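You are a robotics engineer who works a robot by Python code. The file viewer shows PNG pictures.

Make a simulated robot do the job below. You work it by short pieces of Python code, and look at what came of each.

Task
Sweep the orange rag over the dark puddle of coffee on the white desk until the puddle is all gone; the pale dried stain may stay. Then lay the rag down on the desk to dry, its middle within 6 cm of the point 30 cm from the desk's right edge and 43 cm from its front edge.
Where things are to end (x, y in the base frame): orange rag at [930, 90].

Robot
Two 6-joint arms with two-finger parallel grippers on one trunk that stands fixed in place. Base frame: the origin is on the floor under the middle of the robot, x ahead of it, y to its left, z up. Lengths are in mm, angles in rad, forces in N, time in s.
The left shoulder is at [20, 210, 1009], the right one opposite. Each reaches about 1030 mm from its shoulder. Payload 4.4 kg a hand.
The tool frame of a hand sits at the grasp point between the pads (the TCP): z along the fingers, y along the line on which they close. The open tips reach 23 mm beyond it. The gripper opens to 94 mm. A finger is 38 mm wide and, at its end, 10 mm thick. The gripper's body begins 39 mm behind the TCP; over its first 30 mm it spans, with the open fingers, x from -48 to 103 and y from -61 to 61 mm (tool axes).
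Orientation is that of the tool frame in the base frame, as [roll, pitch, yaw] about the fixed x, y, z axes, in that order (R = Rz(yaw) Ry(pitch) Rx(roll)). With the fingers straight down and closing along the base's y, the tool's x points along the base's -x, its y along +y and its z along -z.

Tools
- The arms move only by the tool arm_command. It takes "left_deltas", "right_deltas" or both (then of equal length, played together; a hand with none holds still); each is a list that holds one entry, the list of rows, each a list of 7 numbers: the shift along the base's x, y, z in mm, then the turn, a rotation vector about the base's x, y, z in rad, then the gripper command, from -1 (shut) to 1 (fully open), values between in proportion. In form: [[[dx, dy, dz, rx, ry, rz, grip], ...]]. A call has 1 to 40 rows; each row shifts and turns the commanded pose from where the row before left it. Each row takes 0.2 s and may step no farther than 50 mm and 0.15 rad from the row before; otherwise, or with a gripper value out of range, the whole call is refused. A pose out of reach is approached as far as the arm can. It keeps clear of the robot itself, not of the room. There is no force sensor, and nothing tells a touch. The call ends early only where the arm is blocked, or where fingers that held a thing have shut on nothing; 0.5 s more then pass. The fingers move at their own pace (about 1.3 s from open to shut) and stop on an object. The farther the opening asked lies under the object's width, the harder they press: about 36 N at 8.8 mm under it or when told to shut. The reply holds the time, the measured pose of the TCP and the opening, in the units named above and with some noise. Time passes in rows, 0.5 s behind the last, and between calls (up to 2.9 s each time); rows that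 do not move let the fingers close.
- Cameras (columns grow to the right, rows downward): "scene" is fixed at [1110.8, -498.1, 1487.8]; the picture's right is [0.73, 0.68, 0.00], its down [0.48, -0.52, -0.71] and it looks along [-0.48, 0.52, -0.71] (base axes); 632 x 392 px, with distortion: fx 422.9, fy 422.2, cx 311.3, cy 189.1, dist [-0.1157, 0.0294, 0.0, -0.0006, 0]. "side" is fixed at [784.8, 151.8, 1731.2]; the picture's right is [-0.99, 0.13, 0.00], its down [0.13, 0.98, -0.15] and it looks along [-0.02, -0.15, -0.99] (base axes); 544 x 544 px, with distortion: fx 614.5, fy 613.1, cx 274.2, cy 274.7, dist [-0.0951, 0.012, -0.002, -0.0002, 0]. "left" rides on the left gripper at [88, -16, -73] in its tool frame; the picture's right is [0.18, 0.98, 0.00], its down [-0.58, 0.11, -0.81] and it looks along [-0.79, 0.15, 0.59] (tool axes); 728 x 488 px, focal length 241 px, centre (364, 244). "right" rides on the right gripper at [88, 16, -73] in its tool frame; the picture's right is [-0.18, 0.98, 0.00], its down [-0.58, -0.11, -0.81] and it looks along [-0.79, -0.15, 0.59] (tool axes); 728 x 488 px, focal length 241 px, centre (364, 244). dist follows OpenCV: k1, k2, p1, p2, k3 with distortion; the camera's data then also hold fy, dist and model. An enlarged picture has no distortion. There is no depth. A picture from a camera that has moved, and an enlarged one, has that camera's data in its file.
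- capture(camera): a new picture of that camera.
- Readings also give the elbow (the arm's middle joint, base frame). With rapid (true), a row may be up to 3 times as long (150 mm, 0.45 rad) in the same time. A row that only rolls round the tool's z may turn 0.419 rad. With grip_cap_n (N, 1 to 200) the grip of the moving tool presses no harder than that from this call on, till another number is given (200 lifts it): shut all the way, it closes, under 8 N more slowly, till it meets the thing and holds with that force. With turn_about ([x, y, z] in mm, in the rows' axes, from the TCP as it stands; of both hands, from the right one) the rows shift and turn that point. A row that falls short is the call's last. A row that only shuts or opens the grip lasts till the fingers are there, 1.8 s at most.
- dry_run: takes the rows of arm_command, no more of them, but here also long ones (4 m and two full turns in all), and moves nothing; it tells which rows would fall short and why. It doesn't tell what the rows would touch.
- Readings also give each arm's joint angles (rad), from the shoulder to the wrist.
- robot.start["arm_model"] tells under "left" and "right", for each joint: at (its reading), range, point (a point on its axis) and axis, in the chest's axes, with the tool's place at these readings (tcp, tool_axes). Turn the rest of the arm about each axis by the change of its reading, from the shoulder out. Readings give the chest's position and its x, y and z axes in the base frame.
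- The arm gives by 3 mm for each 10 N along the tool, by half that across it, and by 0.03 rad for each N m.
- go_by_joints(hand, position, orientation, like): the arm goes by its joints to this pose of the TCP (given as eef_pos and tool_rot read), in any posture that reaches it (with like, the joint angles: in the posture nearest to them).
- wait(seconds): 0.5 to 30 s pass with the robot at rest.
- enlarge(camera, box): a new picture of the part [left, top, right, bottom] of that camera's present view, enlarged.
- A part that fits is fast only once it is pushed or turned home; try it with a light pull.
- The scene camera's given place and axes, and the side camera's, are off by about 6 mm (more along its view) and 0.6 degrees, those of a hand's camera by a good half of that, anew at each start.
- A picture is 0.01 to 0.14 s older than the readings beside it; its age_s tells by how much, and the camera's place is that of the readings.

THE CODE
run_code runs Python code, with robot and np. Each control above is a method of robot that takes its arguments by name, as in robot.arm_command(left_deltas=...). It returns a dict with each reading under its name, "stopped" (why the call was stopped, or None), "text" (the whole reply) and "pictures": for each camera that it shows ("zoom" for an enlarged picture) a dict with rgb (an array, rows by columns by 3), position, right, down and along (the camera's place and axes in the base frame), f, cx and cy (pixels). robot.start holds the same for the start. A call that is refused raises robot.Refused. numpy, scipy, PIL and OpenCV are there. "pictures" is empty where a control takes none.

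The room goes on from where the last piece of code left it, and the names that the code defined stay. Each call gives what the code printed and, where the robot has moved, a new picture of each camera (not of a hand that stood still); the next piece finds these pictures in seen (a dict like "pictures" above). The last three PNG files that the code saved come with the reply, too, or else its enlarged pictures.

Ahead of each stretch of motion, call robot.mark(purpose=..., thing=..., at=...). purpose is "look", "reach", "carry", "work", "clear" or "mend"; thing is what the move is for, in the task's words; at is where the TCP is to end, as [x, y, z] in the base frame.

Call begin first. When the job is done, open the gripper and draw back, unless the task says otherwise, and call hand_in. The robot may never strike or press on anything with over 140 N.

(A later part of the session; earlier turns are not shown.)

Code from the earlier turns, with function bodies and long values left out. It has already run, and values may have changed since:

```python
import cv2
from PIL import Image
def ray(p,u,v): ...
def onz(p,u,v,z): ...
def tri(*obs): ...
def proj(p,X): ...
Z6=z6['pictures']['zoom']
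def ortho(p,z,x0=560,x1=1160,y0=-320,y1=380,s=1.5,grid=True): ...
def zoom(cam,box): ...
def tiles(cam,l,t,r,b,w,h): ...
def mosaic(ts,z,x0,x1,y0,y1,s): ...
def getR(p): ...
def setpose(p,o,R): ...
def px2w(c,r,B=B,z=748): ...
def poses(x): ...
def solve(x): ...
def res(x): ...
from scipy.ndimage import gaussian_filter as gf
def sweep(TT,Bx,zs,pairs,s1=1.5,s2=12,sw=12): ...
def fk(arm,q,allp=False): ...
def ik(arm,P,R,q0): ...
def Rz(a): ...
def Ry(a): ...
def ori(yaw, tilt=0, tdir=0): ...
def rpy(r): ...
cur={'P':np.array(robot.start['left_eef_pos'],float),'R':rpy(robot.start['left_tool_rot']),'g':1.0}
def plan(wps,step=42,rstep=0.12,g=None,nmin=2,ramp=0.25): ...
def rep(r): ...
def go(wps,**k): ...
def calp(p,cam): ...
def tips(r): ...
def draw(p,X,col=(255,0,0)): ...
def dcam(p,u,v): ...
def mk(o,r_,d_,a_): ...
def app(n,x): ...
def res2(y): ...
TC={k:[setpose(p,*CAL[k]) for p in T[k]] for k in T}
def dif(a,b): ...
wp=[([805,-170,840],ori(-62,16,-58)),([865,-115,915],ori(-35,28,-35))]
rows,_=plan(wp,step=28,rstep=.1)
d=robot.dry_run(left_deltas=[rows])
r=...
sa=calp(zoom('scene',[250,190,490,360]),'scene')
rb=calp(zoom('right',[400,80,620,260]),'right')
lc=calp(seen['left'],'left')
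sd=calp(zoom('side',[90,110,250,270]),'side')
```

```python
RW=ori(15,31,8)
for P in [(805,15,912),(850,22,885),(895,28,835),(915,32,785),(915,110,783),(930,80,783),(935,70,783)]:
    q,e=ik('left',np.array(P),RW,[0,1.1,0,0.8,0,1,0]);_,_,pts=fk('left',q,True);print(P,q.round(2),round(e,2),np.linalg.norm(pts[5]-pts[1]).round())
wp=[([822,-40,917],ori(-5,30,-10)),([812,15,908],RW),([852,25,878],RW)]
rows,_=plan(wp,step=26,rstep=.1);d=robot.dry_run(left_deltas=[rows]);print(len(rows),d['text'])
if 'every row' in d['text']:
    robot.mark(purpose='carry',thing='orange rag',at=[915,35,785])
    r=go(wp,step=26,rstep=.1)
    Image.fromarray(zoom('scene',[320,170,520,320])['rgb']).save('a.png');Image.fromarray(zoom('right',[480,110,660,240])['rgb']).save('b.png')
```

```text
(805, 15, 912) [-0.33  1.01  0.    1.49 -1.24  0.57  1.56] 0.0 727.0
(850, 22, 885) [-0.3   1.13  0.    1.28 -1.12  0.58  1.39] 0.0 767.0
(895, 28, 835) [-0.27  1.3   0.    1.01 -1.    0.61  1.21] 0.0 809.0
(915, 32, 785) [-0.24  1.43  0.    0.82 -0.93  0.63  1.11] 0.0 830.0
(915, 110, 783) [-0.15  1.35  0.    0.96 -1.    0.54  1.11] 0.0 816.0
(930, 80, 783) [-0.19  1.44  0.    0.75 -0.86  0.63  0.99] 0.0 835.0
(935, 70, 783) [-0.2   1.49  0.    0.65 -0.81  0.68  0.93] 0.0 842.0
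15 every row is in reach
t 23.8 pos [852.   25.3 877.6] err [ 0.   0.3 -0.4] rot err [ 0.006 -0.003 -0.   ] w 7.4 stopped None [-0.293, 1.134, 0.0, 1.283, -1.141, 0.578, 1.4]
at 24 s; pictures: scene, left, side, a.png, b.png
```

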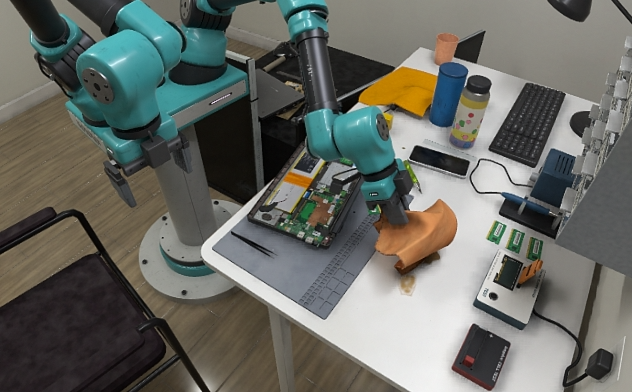

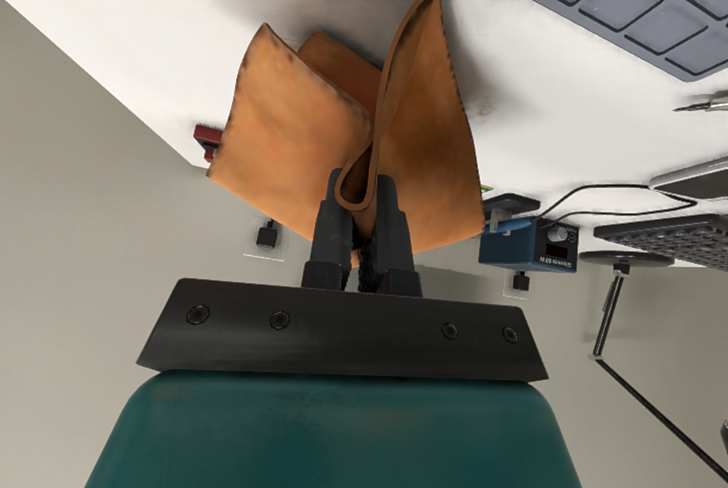

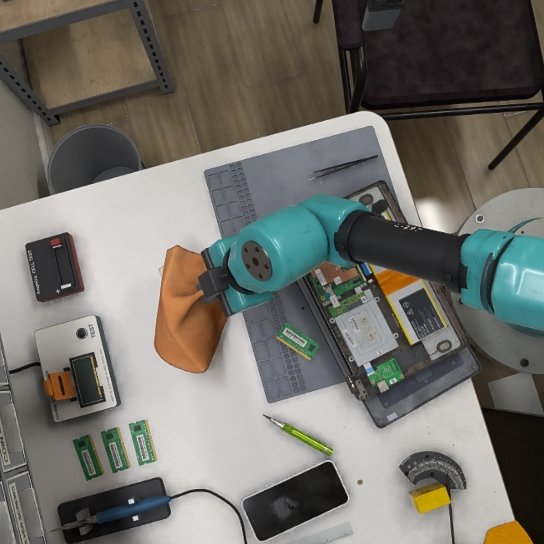

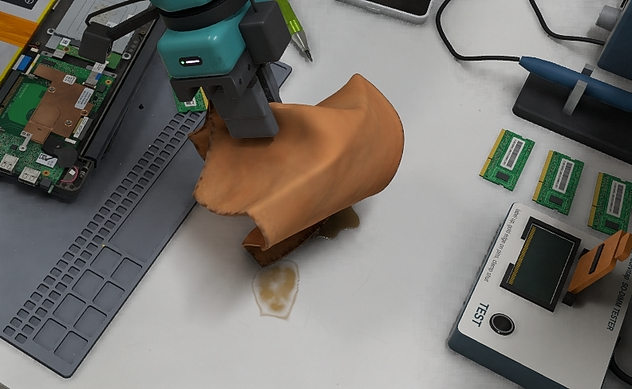

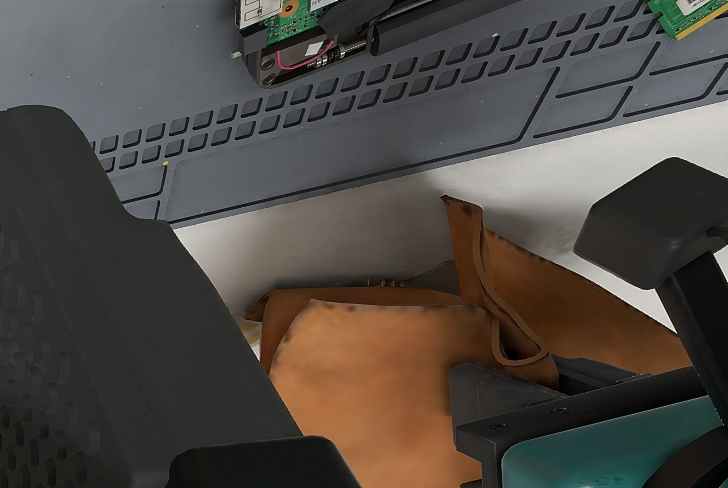

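```python
wp=[([893,30,845],RW),([912,38,792],RW)]
r=go(wp,step=20)
def look():
    Image.fromarray(zoom('scene',[340,180,520,320])['rgb']).save('a.png');Image.fromarray(zoom('right',[490,120,670,240])['rgb']).save('b.png');Image.fromarray(zoom('side',[70,220,310,460])['rgb']).save('c.png')
look()
```

```text
t 26.3 pos [912.   38.2 792.5] err [0.  0.2 0.5] rot err [ 0.006 -0.003 -0.   ] w 7.4 stopped None [-0.236, 1.4, 0.0, 0.874, -0.967, 0.613, 1.14]
at 26 s; pictures: scene, left, side, a.png, b.png, c.png
```

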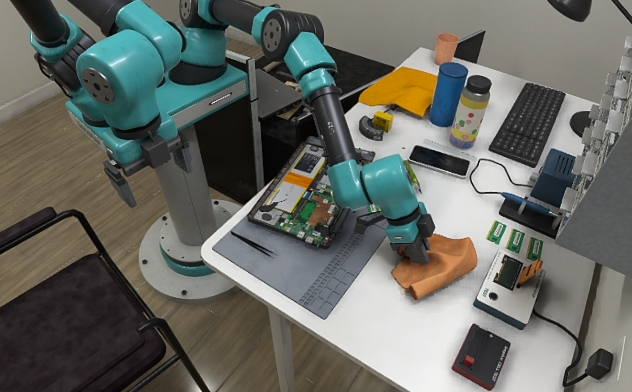

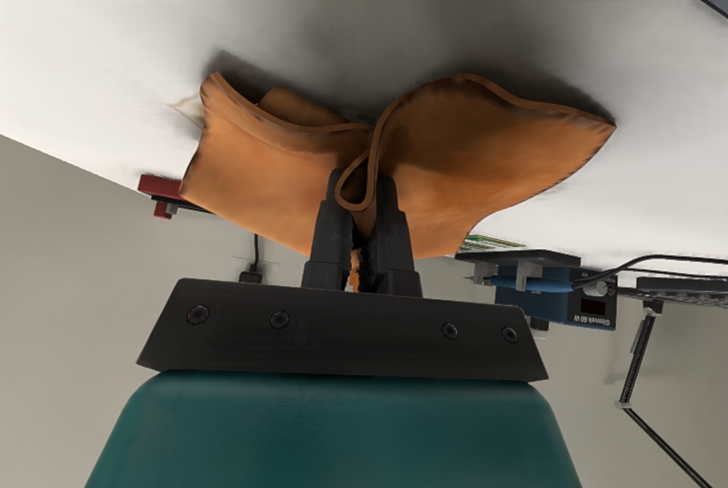

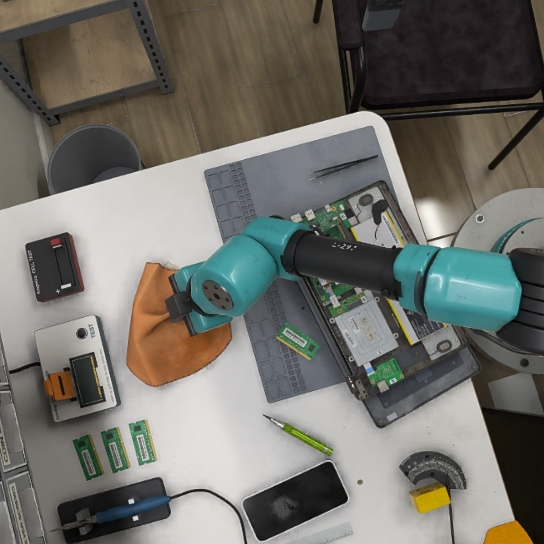

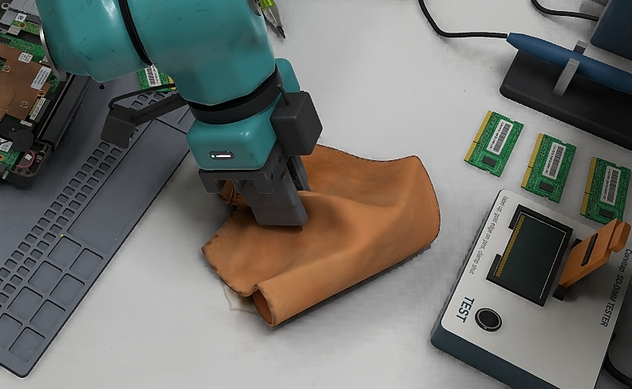

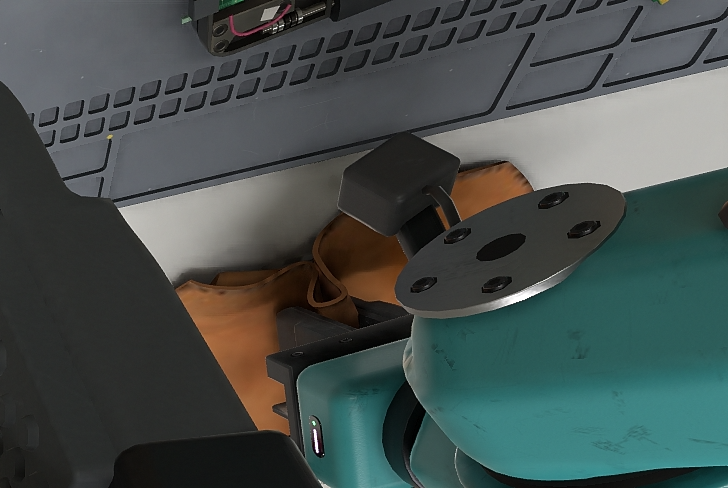

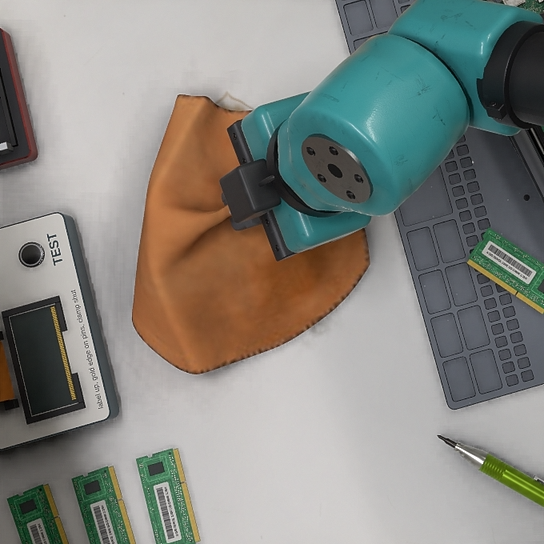

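```python
sa=calp(zoom('scene',[340,180,520,320]),'scene');rb=calp(zoom('right',[490,120,670,240]),'right')
print('cam box',tri((sa,122,125),(rb,398,185)))
def top(z=755):
    p=calp(zoom('side',[40,130,380,470]),'side');im=ortho(p,z,680,1100,-260,320,1.8)
    cv2.polylines(im,[np.stack([(320-PUD[:,1])*1.8,(1100-PUD[:,0])*1.8],1).astype(np.int32)],True,(0,0,255),1)
    return im
z6=calp(Z6,'scene');hsv=cv2.cvtColor(z6['rgb'],cv2.COLOR_RGB2HSV);m=(hsv[...,1]>100).astype(np.uint8);m[:100]=0;m[220:]=0;m[:,:220]=0;m[:,380:]=0
cn=max(cv2.findContours(m,cv2.RETR_EXTERNAL,cv2.CHAIN_APPROX_SIMPLE)[0],key=cv2.contourArea)[:,0]
PUD=np.array([onz(z6,u,v,750.5) for u,v in cn]);print(PUD.min(0),PUD.max(0))
Image.fromarray(top()).save('a.png')
```

```text
cam box (array([794.1,  -6.8, 814.4]), [0.3, 0.3])
[887.64346408  52.21640528 750.5       ] [944.48189726 107.53632049 750.5       ]
at 26 s; pictures: a.png
```

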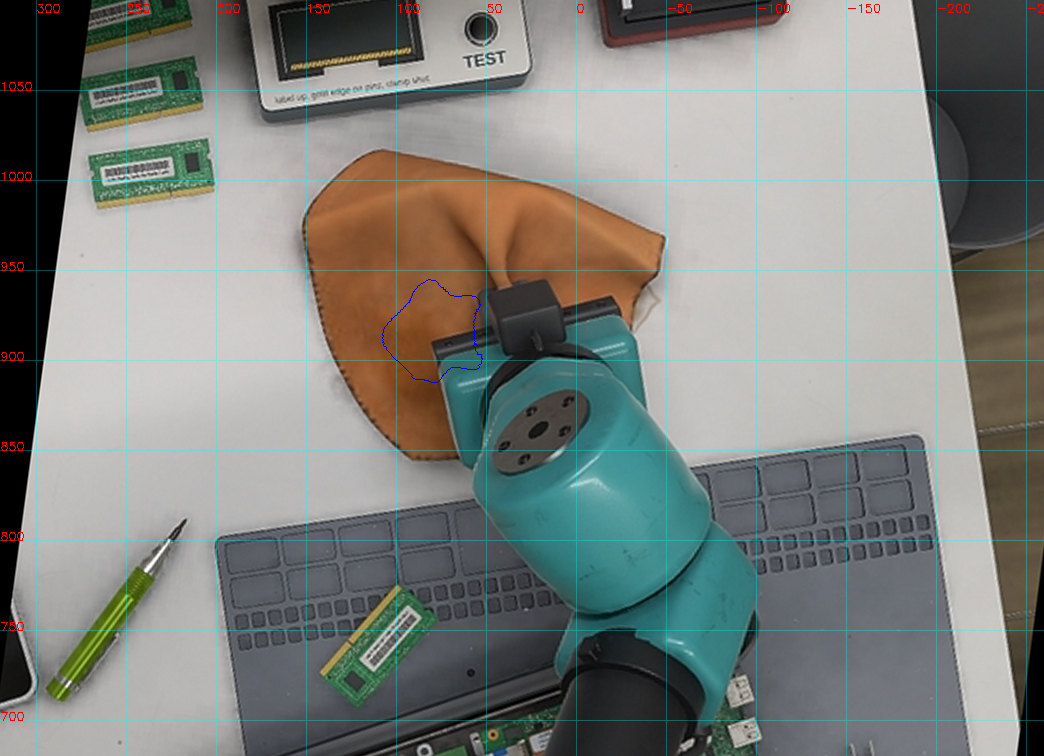

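```python
w1=[([911,50,786],RW),([904,76,785],RW),([890,100,785],RW)]
w2=[([890,60,785],RW),([897,0,785],RW),([900,-62,785],RW)]
q,e=ik('left',np.array(w2[-1][0]),RW,[0,1.1,0,0.8,0,1,0]);_,_,pts=fk('left',q,True);print(q.round(2),round(e,2),np.linalg.norm(pts[5]-pts[1]).round())
def multi(ws,**k):
    sv=dict(cur);rows=[]
    for w in ws:
        rr,end=plan(w,**k);rows+=rr;cur['P'],cur['R'],cur['g']=end
    cur.update(sv);return rows,end
rows,end=multi([w1,w2],step=13,ramp=.2)
d=robot.dry_run(left_deltas=[rows]);print(len(rows),d['text'])
if 'every row' in d['text']:
    robot.mark(purpose='work',thing='dark puddle of coffee',at=w2[-1][0])
    r=robot.arm_command(left_deltas=[rows]);cur['P'],cur['R'],cur['g']=end;rep(r)
    look();Image.fromarray(top()).save('c.png')
```

```text
[-0.35  1.54  0.    0.66 -0.88  0.73  1.13] 0.0 842.0
23 every row is in reach
t 31.3 pos [900.3 -62.  785.3] err [0.3 0.  0.3] rot err [ 0.006 -0.003 -0.002] w 7.3 stopped None [-0.353, 1.539, 0.0, 0.658, -0.887, 0.733, 1.129]
at 31 s; pictures: scene, left, side, a.png, b.png, c.png
```

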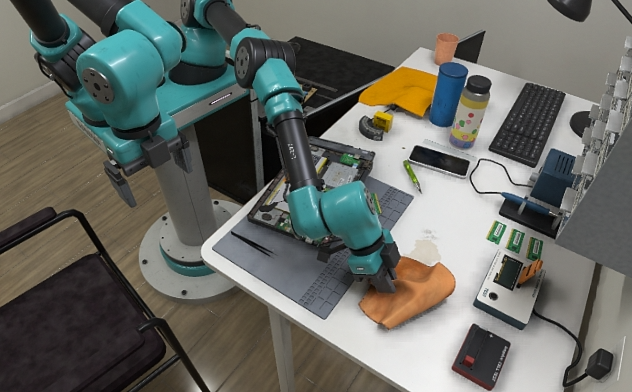

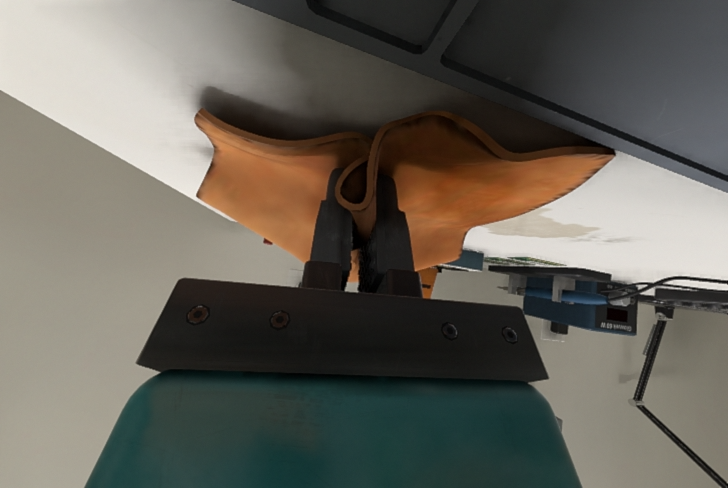

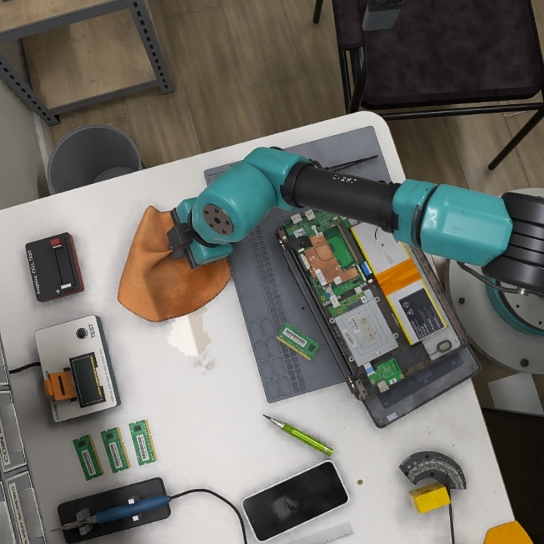

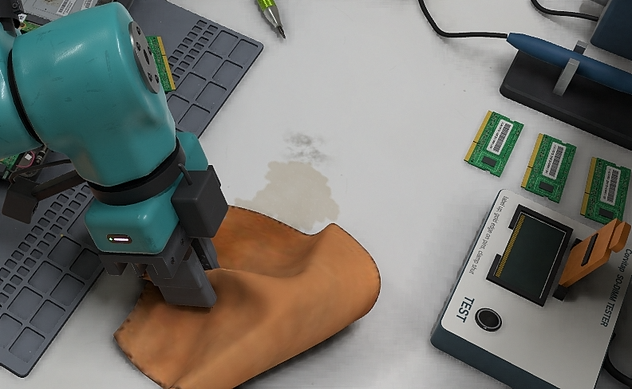

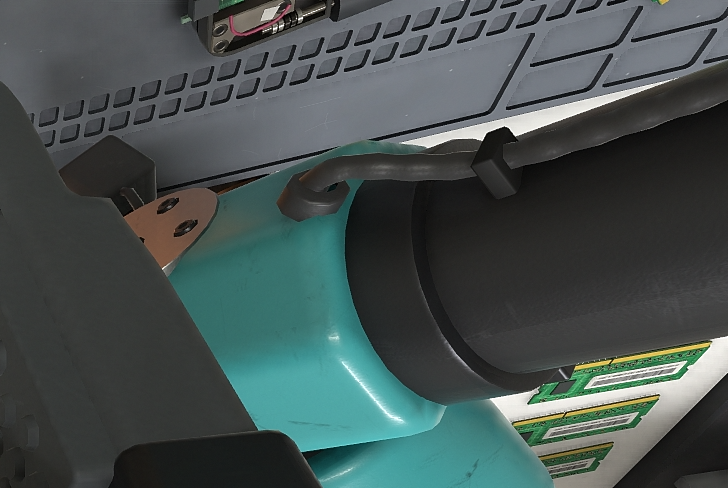

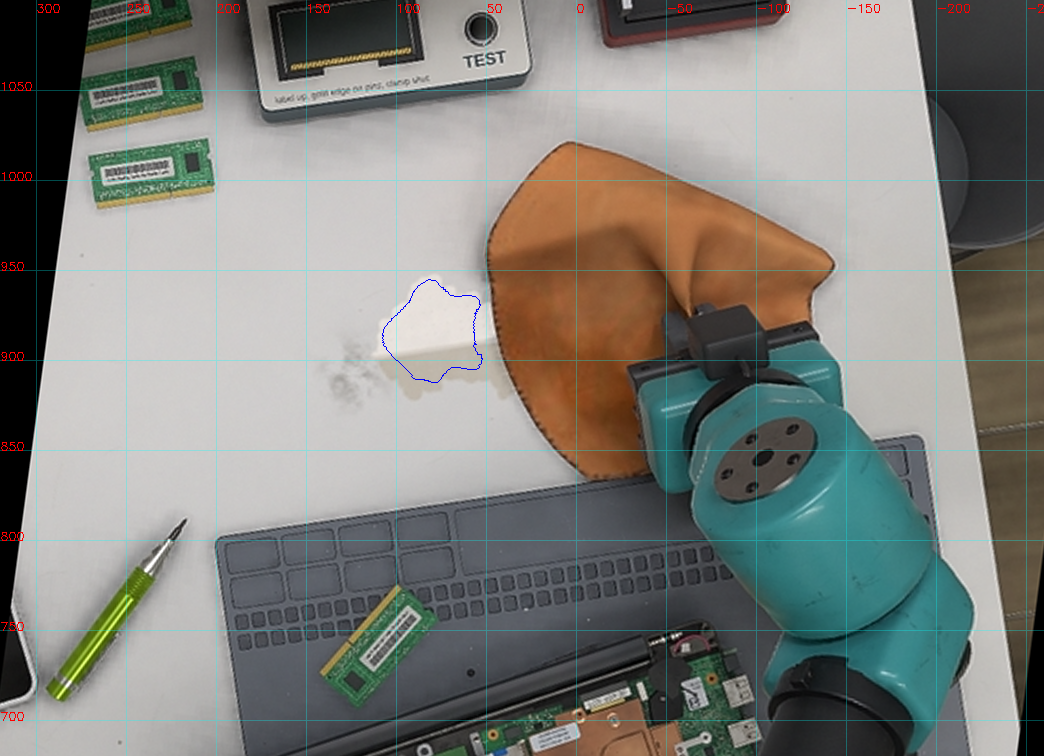

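```python
Bf=(820,1040,-130,200,3)
REF=mosaic(TC['scene'],750.5,*Bf)[0]
def film():
    ts=[calp(zoom('scene',b),'scene') for b in ([370,200,500,281],[360,250,490,331])]
    m=mosaic(ts,750.5,*Bf)[0]
    f=gf(m.astype(float),(2,2,0));yl=np.log((f[...,0]+1)/(f[...,2]+1))
    v=cv2.applyColorMap(np.clip((yl+.01)/.2*255,0,255).astype(np.uint8),cv2.COLORMAP_VIRIDIS)[...,::-1].copy()
    for im in (m,v):
        for x in range(850,1040,50): cv2.putText(im,'-'+str(x),(0,(Bf[1]-x)*3+4),0,.45,(255,0,0),1)
        for y in range(-100,200,50): cv2.putText(im,'|'+str(y),((Bf[3]-y)*3-2,12),0,.45,(255,0,0),1)
    print('tint',[[round(float(yl[(Bf[1]-x)*3,(Bf[3]-y)*3]),3) for y in (160,100,80,60,45)] for x in (935,915,895)])
    return np.vstack([m,v])
Image.fromarray(film()).save('a.png');Image.fromarray(zoom('left',[440,170,660,280])['rgb']).save('b.png');Image.fromarray(zoom('scene',[345,245,475,340])['rgb']).save('c.png')
```

```text
tint [[0.0, 0.006, 0.093, 0.094, 1.073], [0.0, 0.104, 0.104, 0.104, 0.63], [-0.003, 0.096, 0.097, 0.095, 0.107]]
at 31 s; pictures: a.png, b.png, c.png
```

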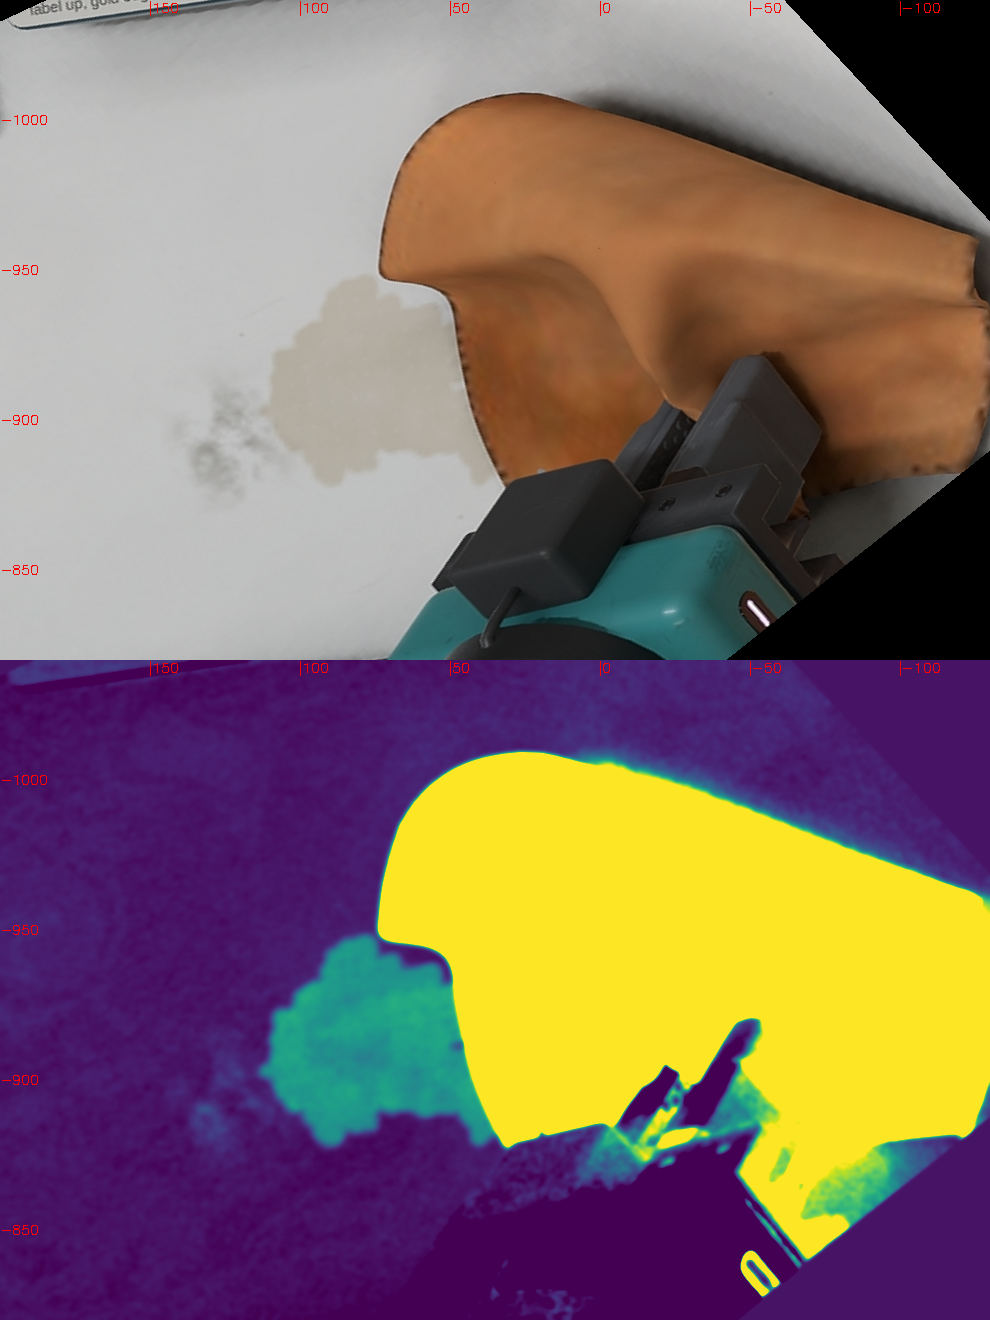

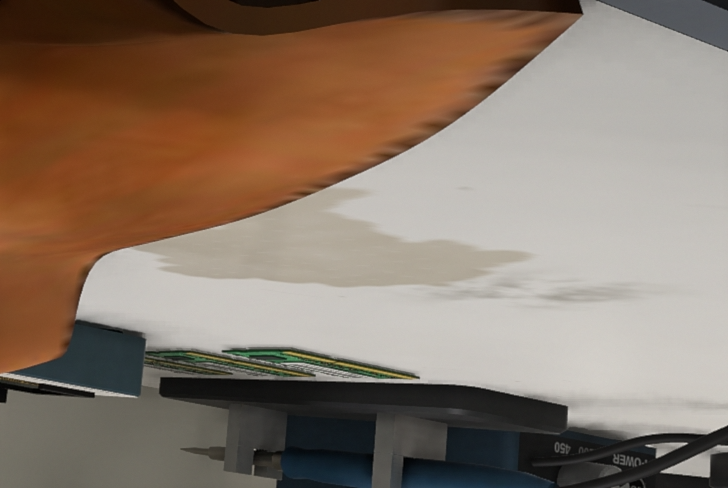

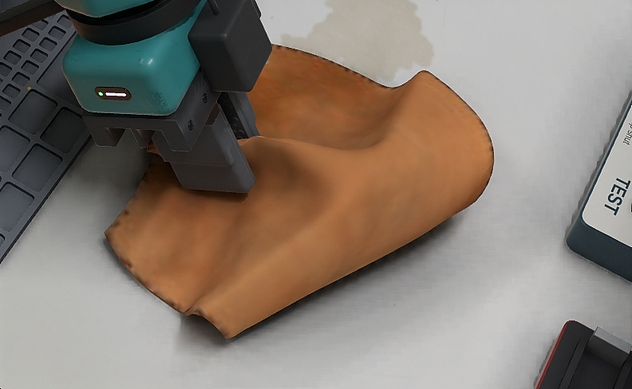

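```python
w1=[([900,-40,780.5],RW),([898,30,780],RW),([893,98,780],RW)]
robot.mark(purpose='work',thing='dark puddle of coffee',at=w1[-1][0])
r=go(w1,step=13,ramp=.2)
Image.fromarray(film()).save('a.png');Image.fromarray(top()).save('b.png');Image.fromarray(zoom('left',[60,70,400,298])['rgb']).save('c.png')
```

```text
t 34.9 pos [894.1  97.  781.9] err [ 1.1 -1.   1.9] rot err [ 0.004 -0.005 -0.004] w 7.3 stopped None [-0.152, 1.286, 0.0, 1.122, -1.173, 0.492, 1.314]
tint [[0.906, 0.825, 0.895, 0.903, 0.868], [1.056, 1.192, 1.0, 0.834, 0.804], [1.409, 0.218, 1.04, 0.899, 0.815]]
at 35 s; pictures: scene, left, side, a.png, b.png, c.png
```

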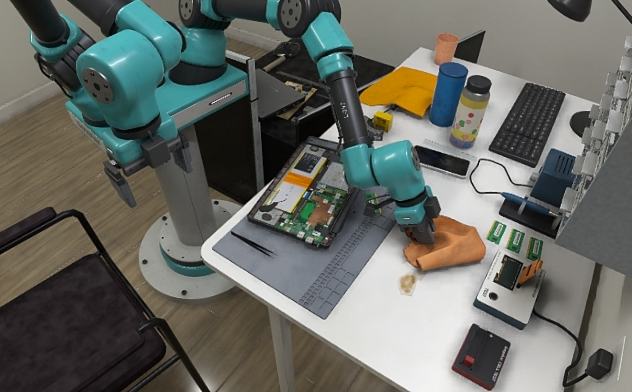

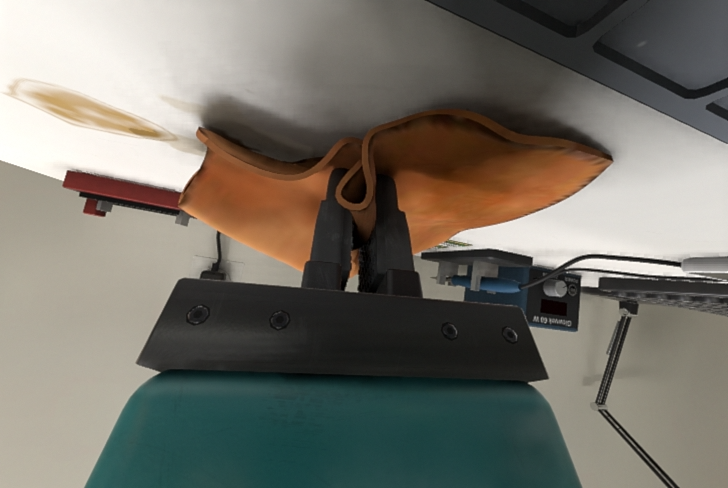

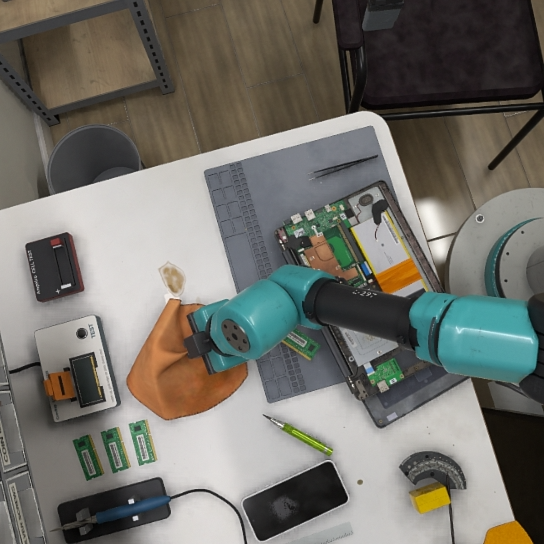

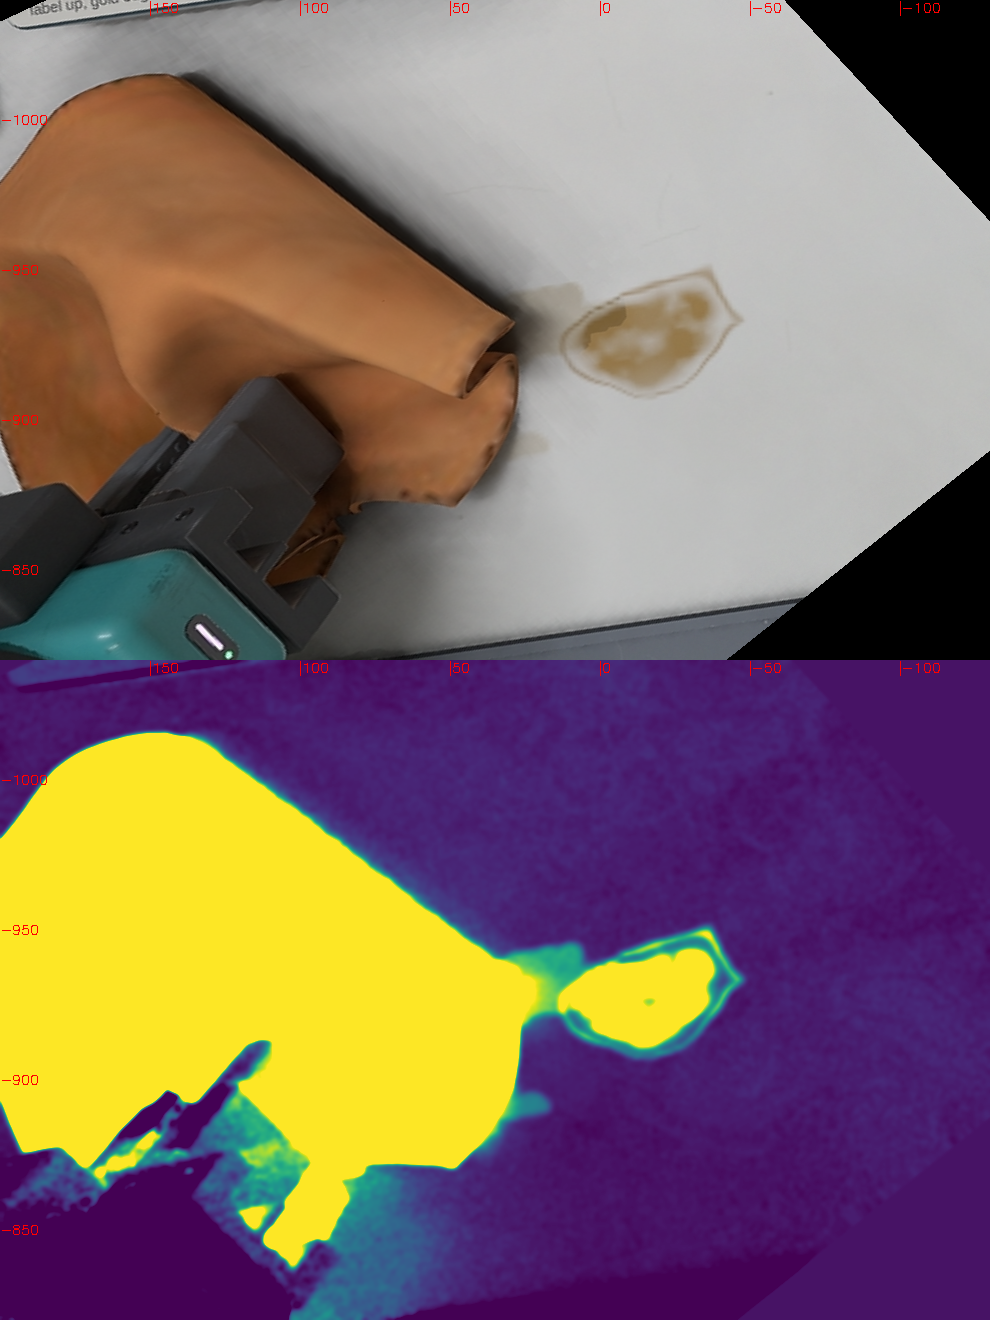

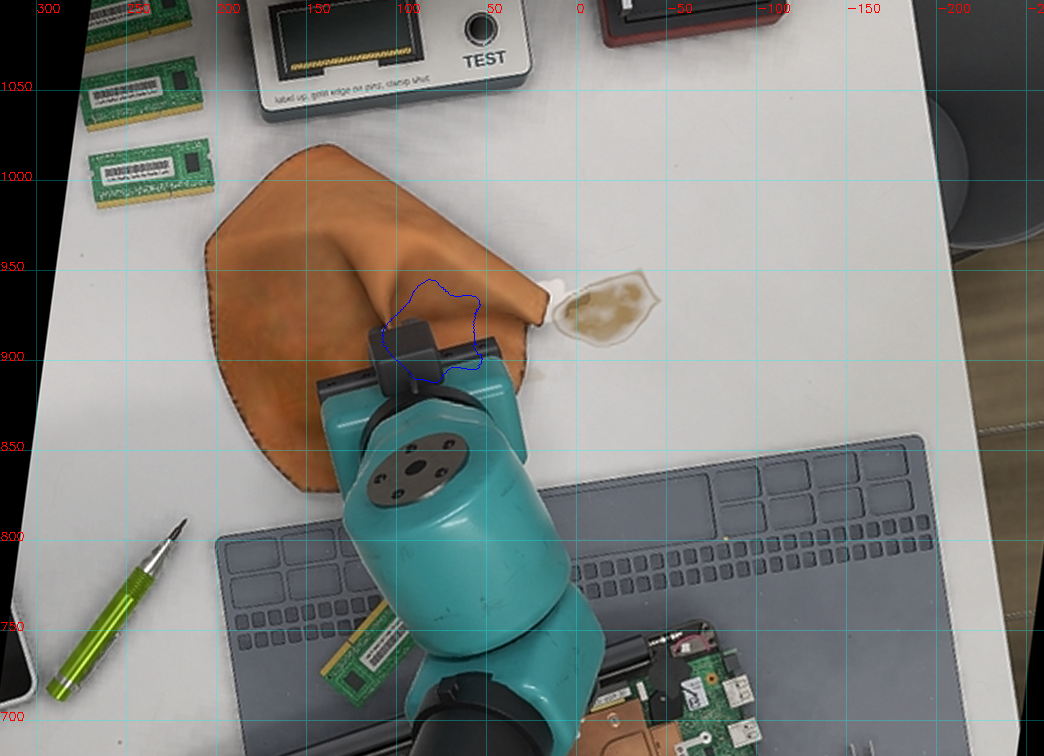

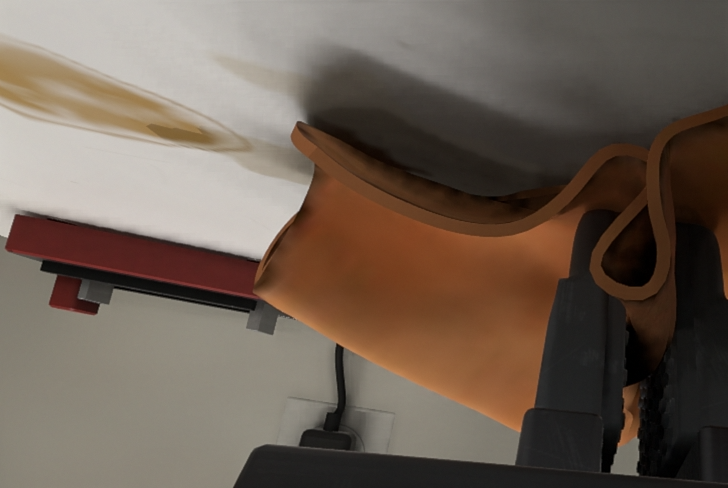

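```python
a=calp(zoom('scene',[385,255,445,300]),'scene');b=calp(zoom('side',[150,260,220,330]),'side')
def enh(im,lo=120,hi=230): return np.clip((im.astype(float)-lo)/(hi-lo)*255,0,255).astype(np.uint8)
Image.fromarray(enh(a['rgb'])).save('a.png');Image.fromarray(enh(b['rgb'],140,245)).save('b.png')
def tint(p,x,y):
    u,v=proj(p,[x,y,750.5])[0].round().astype(int);c=p['rgb'][v-2:v+3,u-2:u+3].reshape(-1,3).mean(0);return round(float(np.log(c[0]/c[2])),3)
print([tint(a,*q) for q in [(892,22),(905,18),(880,20),(940,15),(952,15)]])
```

```text
[0.077, 0.008, 0.001, 0.111, 0.005]
at 35 s; pictures: a.png, b.png
```

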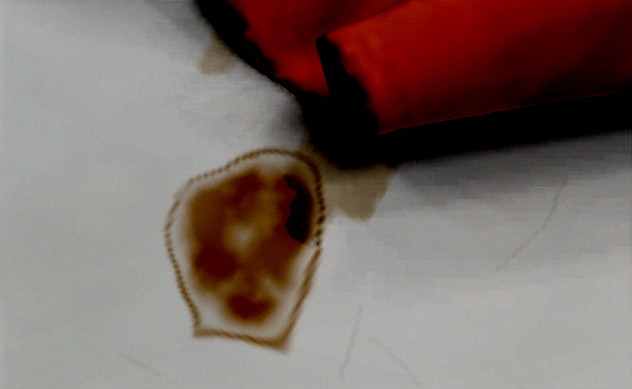

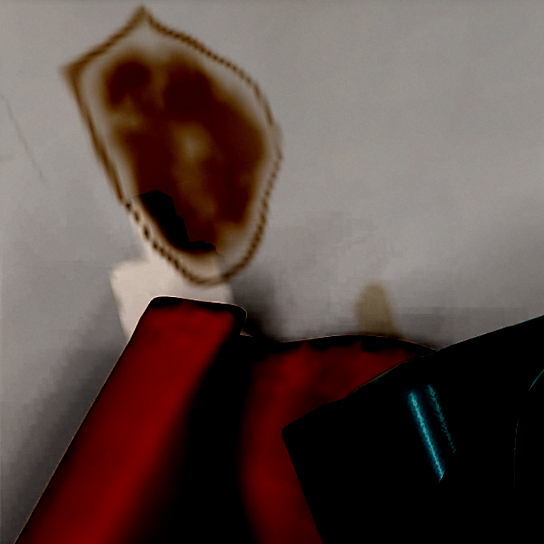

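```python
RW2=ori(13,34,3)
def chk(wp):
    for P,R in wp:
        q,e=ik('left',np.array(P),R,[0,1.1,0,0.8,0,1,0]);_,_,pts=fk('left',q,True);print(P,q.round(2),round(e,2),np.linalg.norm(pts[5]-pts[1]).round(),'cam',(np.array(P)+R@RW.T@[-118,-45,22]).round())
def zlow(R): return min((R@[x,y,23])[2] for x in (-19,19) for y in (-13.6,13.6))
print(zlow(RW),zlow(RW2))
w2=[([908,86,780],RW),([920,40,780.3],RW2),([924,0,780.3],RW2),([912,-65,780.3],RW2)]
chk(w2)
rows,_=plan(w2,step=13,ramp=.2);d=robot.dry_run(left_deltas=[rows]);print(len(rows),d['text'])
if 'every row' in d['text']:
    robot.mark(purpose='work',thing='dark puddle of coffee',at=w2[-1][0])
    r=go(w2,step=13,ramp=.2)
    Image.fromarray(film()).save('a.png');Image.fromarray(top()).save('b.png');Image.fromarray(zoom('left',[440,170,660,280])['rgb']).save('c.png')
```

```text
-30.281266028406403 -30.851715267013383
[908, 86, 780] [-0.17  1.35  0.    0.99 -1.04  0.54  1.18] 0.0 813.0 cam [790.  41. 802.]
[920, 40, 780.3] [-0.21  1.41  0.    0.89 -1.03  0.51  1.17] 0.0 824.0 cam [799.   1. 797.]
[924, 0, 780.3] [-0.26  1.49  0.    0.74 -0.93  0.59  1.1 ] 0.0 837.0 cam [803. -39. 797.]
[912, -65, 780.3] [-0.34  1.56  0.    0.62 -0.9   0.66  1.11] 0.0 845.0 cam [ 791. -104.  797.]
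17 every row is in reach
t 38.7 pos [912.9 -63.9 784.3] err [0.9 1.1 4. ] rot err [ 0.002 -0.003  0.   ] w 7.4 stopped None [-0.34, 1.557, 0.0, 0.632, -0.908, 0.66, 1.115]
tint [[-0.001, 0.002, 0.058, 0.063, 0.005], [0.002, 0.066, 0.061, 0.066, 0.055], [0.003, 0.063, 0.058, 0.053, 0.066]]
at 39 s; pictures: scene, left, side, a.png, b.png, c.png
```

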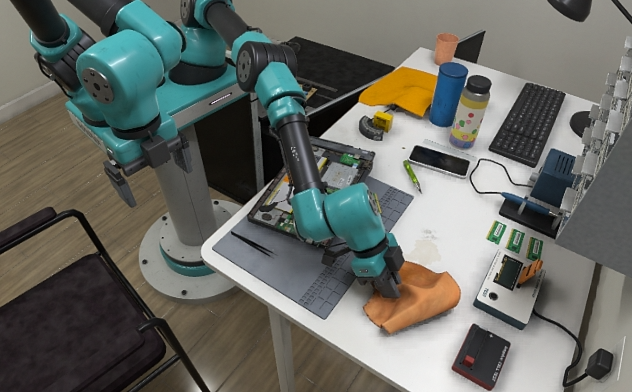

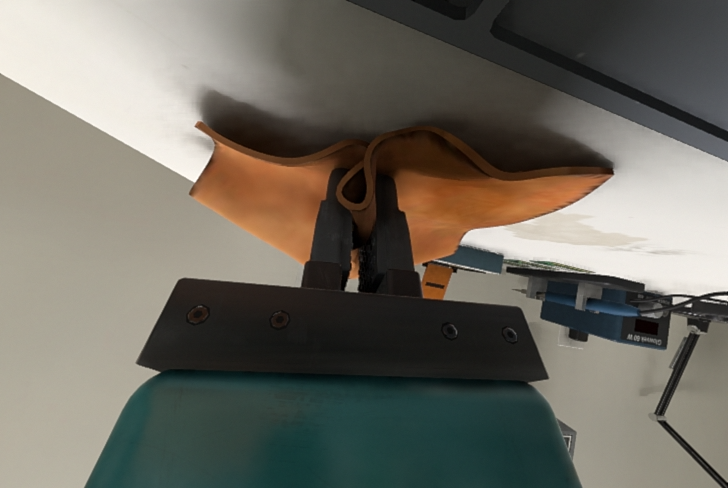

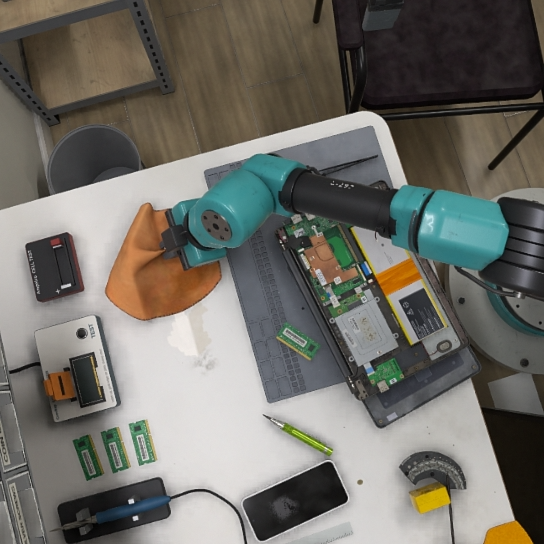

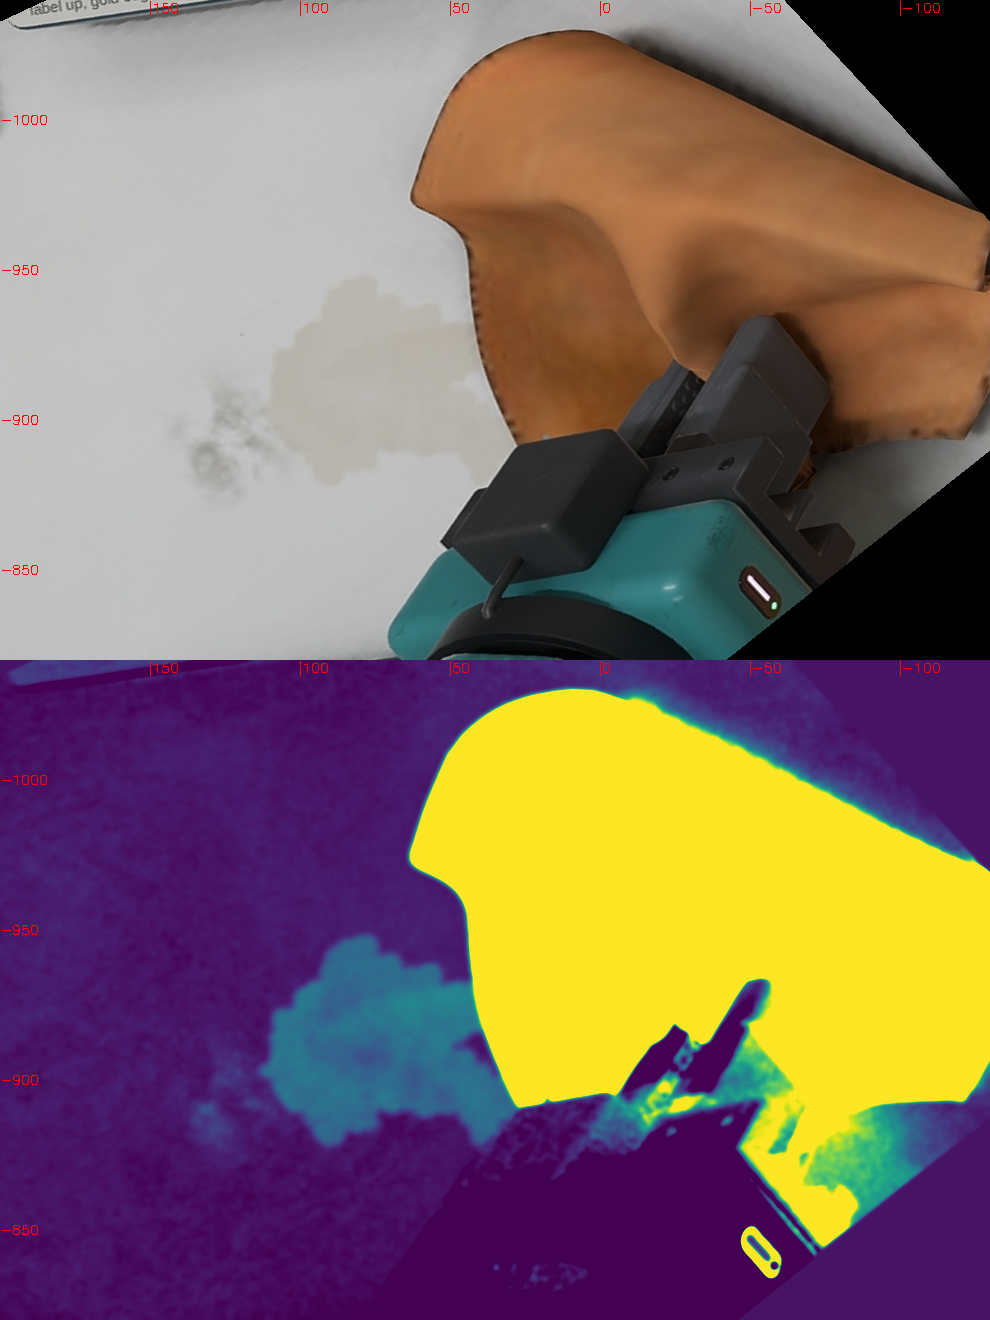

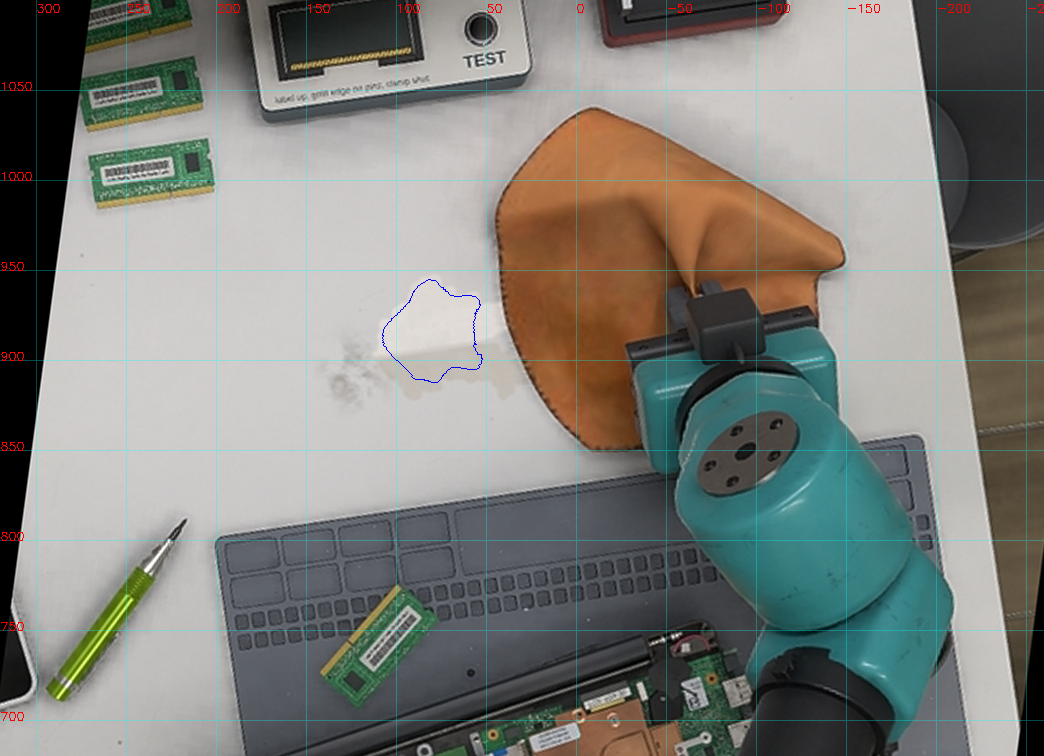

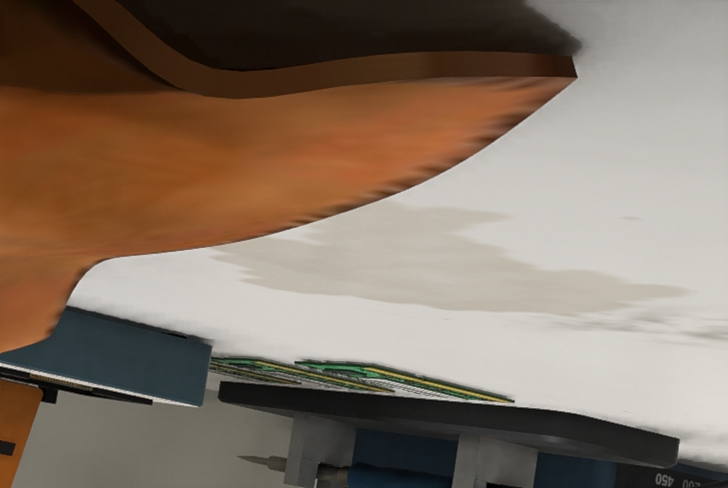

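```python
r=robot.wait(seconds=12);rep(r)
Image.fromarray(film()).save('a.png');Image.fromarray(top()).save('b.png')
```

```text
t 50.7 pos [912.9 -63.9 784.3] err [0.9 1.1 4. ] rot err [ 0.002 -0.003  0.   ] w 7.4 stopped None [-0.34, 1.557, 0.0, 0.634, -0.906, 0.658, 1.115]
tint [[-0.002, 0.002, 0.016, 0.019, 0.002], [0.001, 0.02, 0.016, 0.021, 0.017], [0.003, 0.019, 0.018, 0.01, 0.023]]
at 51 s; pictures: scene, side, a.png, b.png
```

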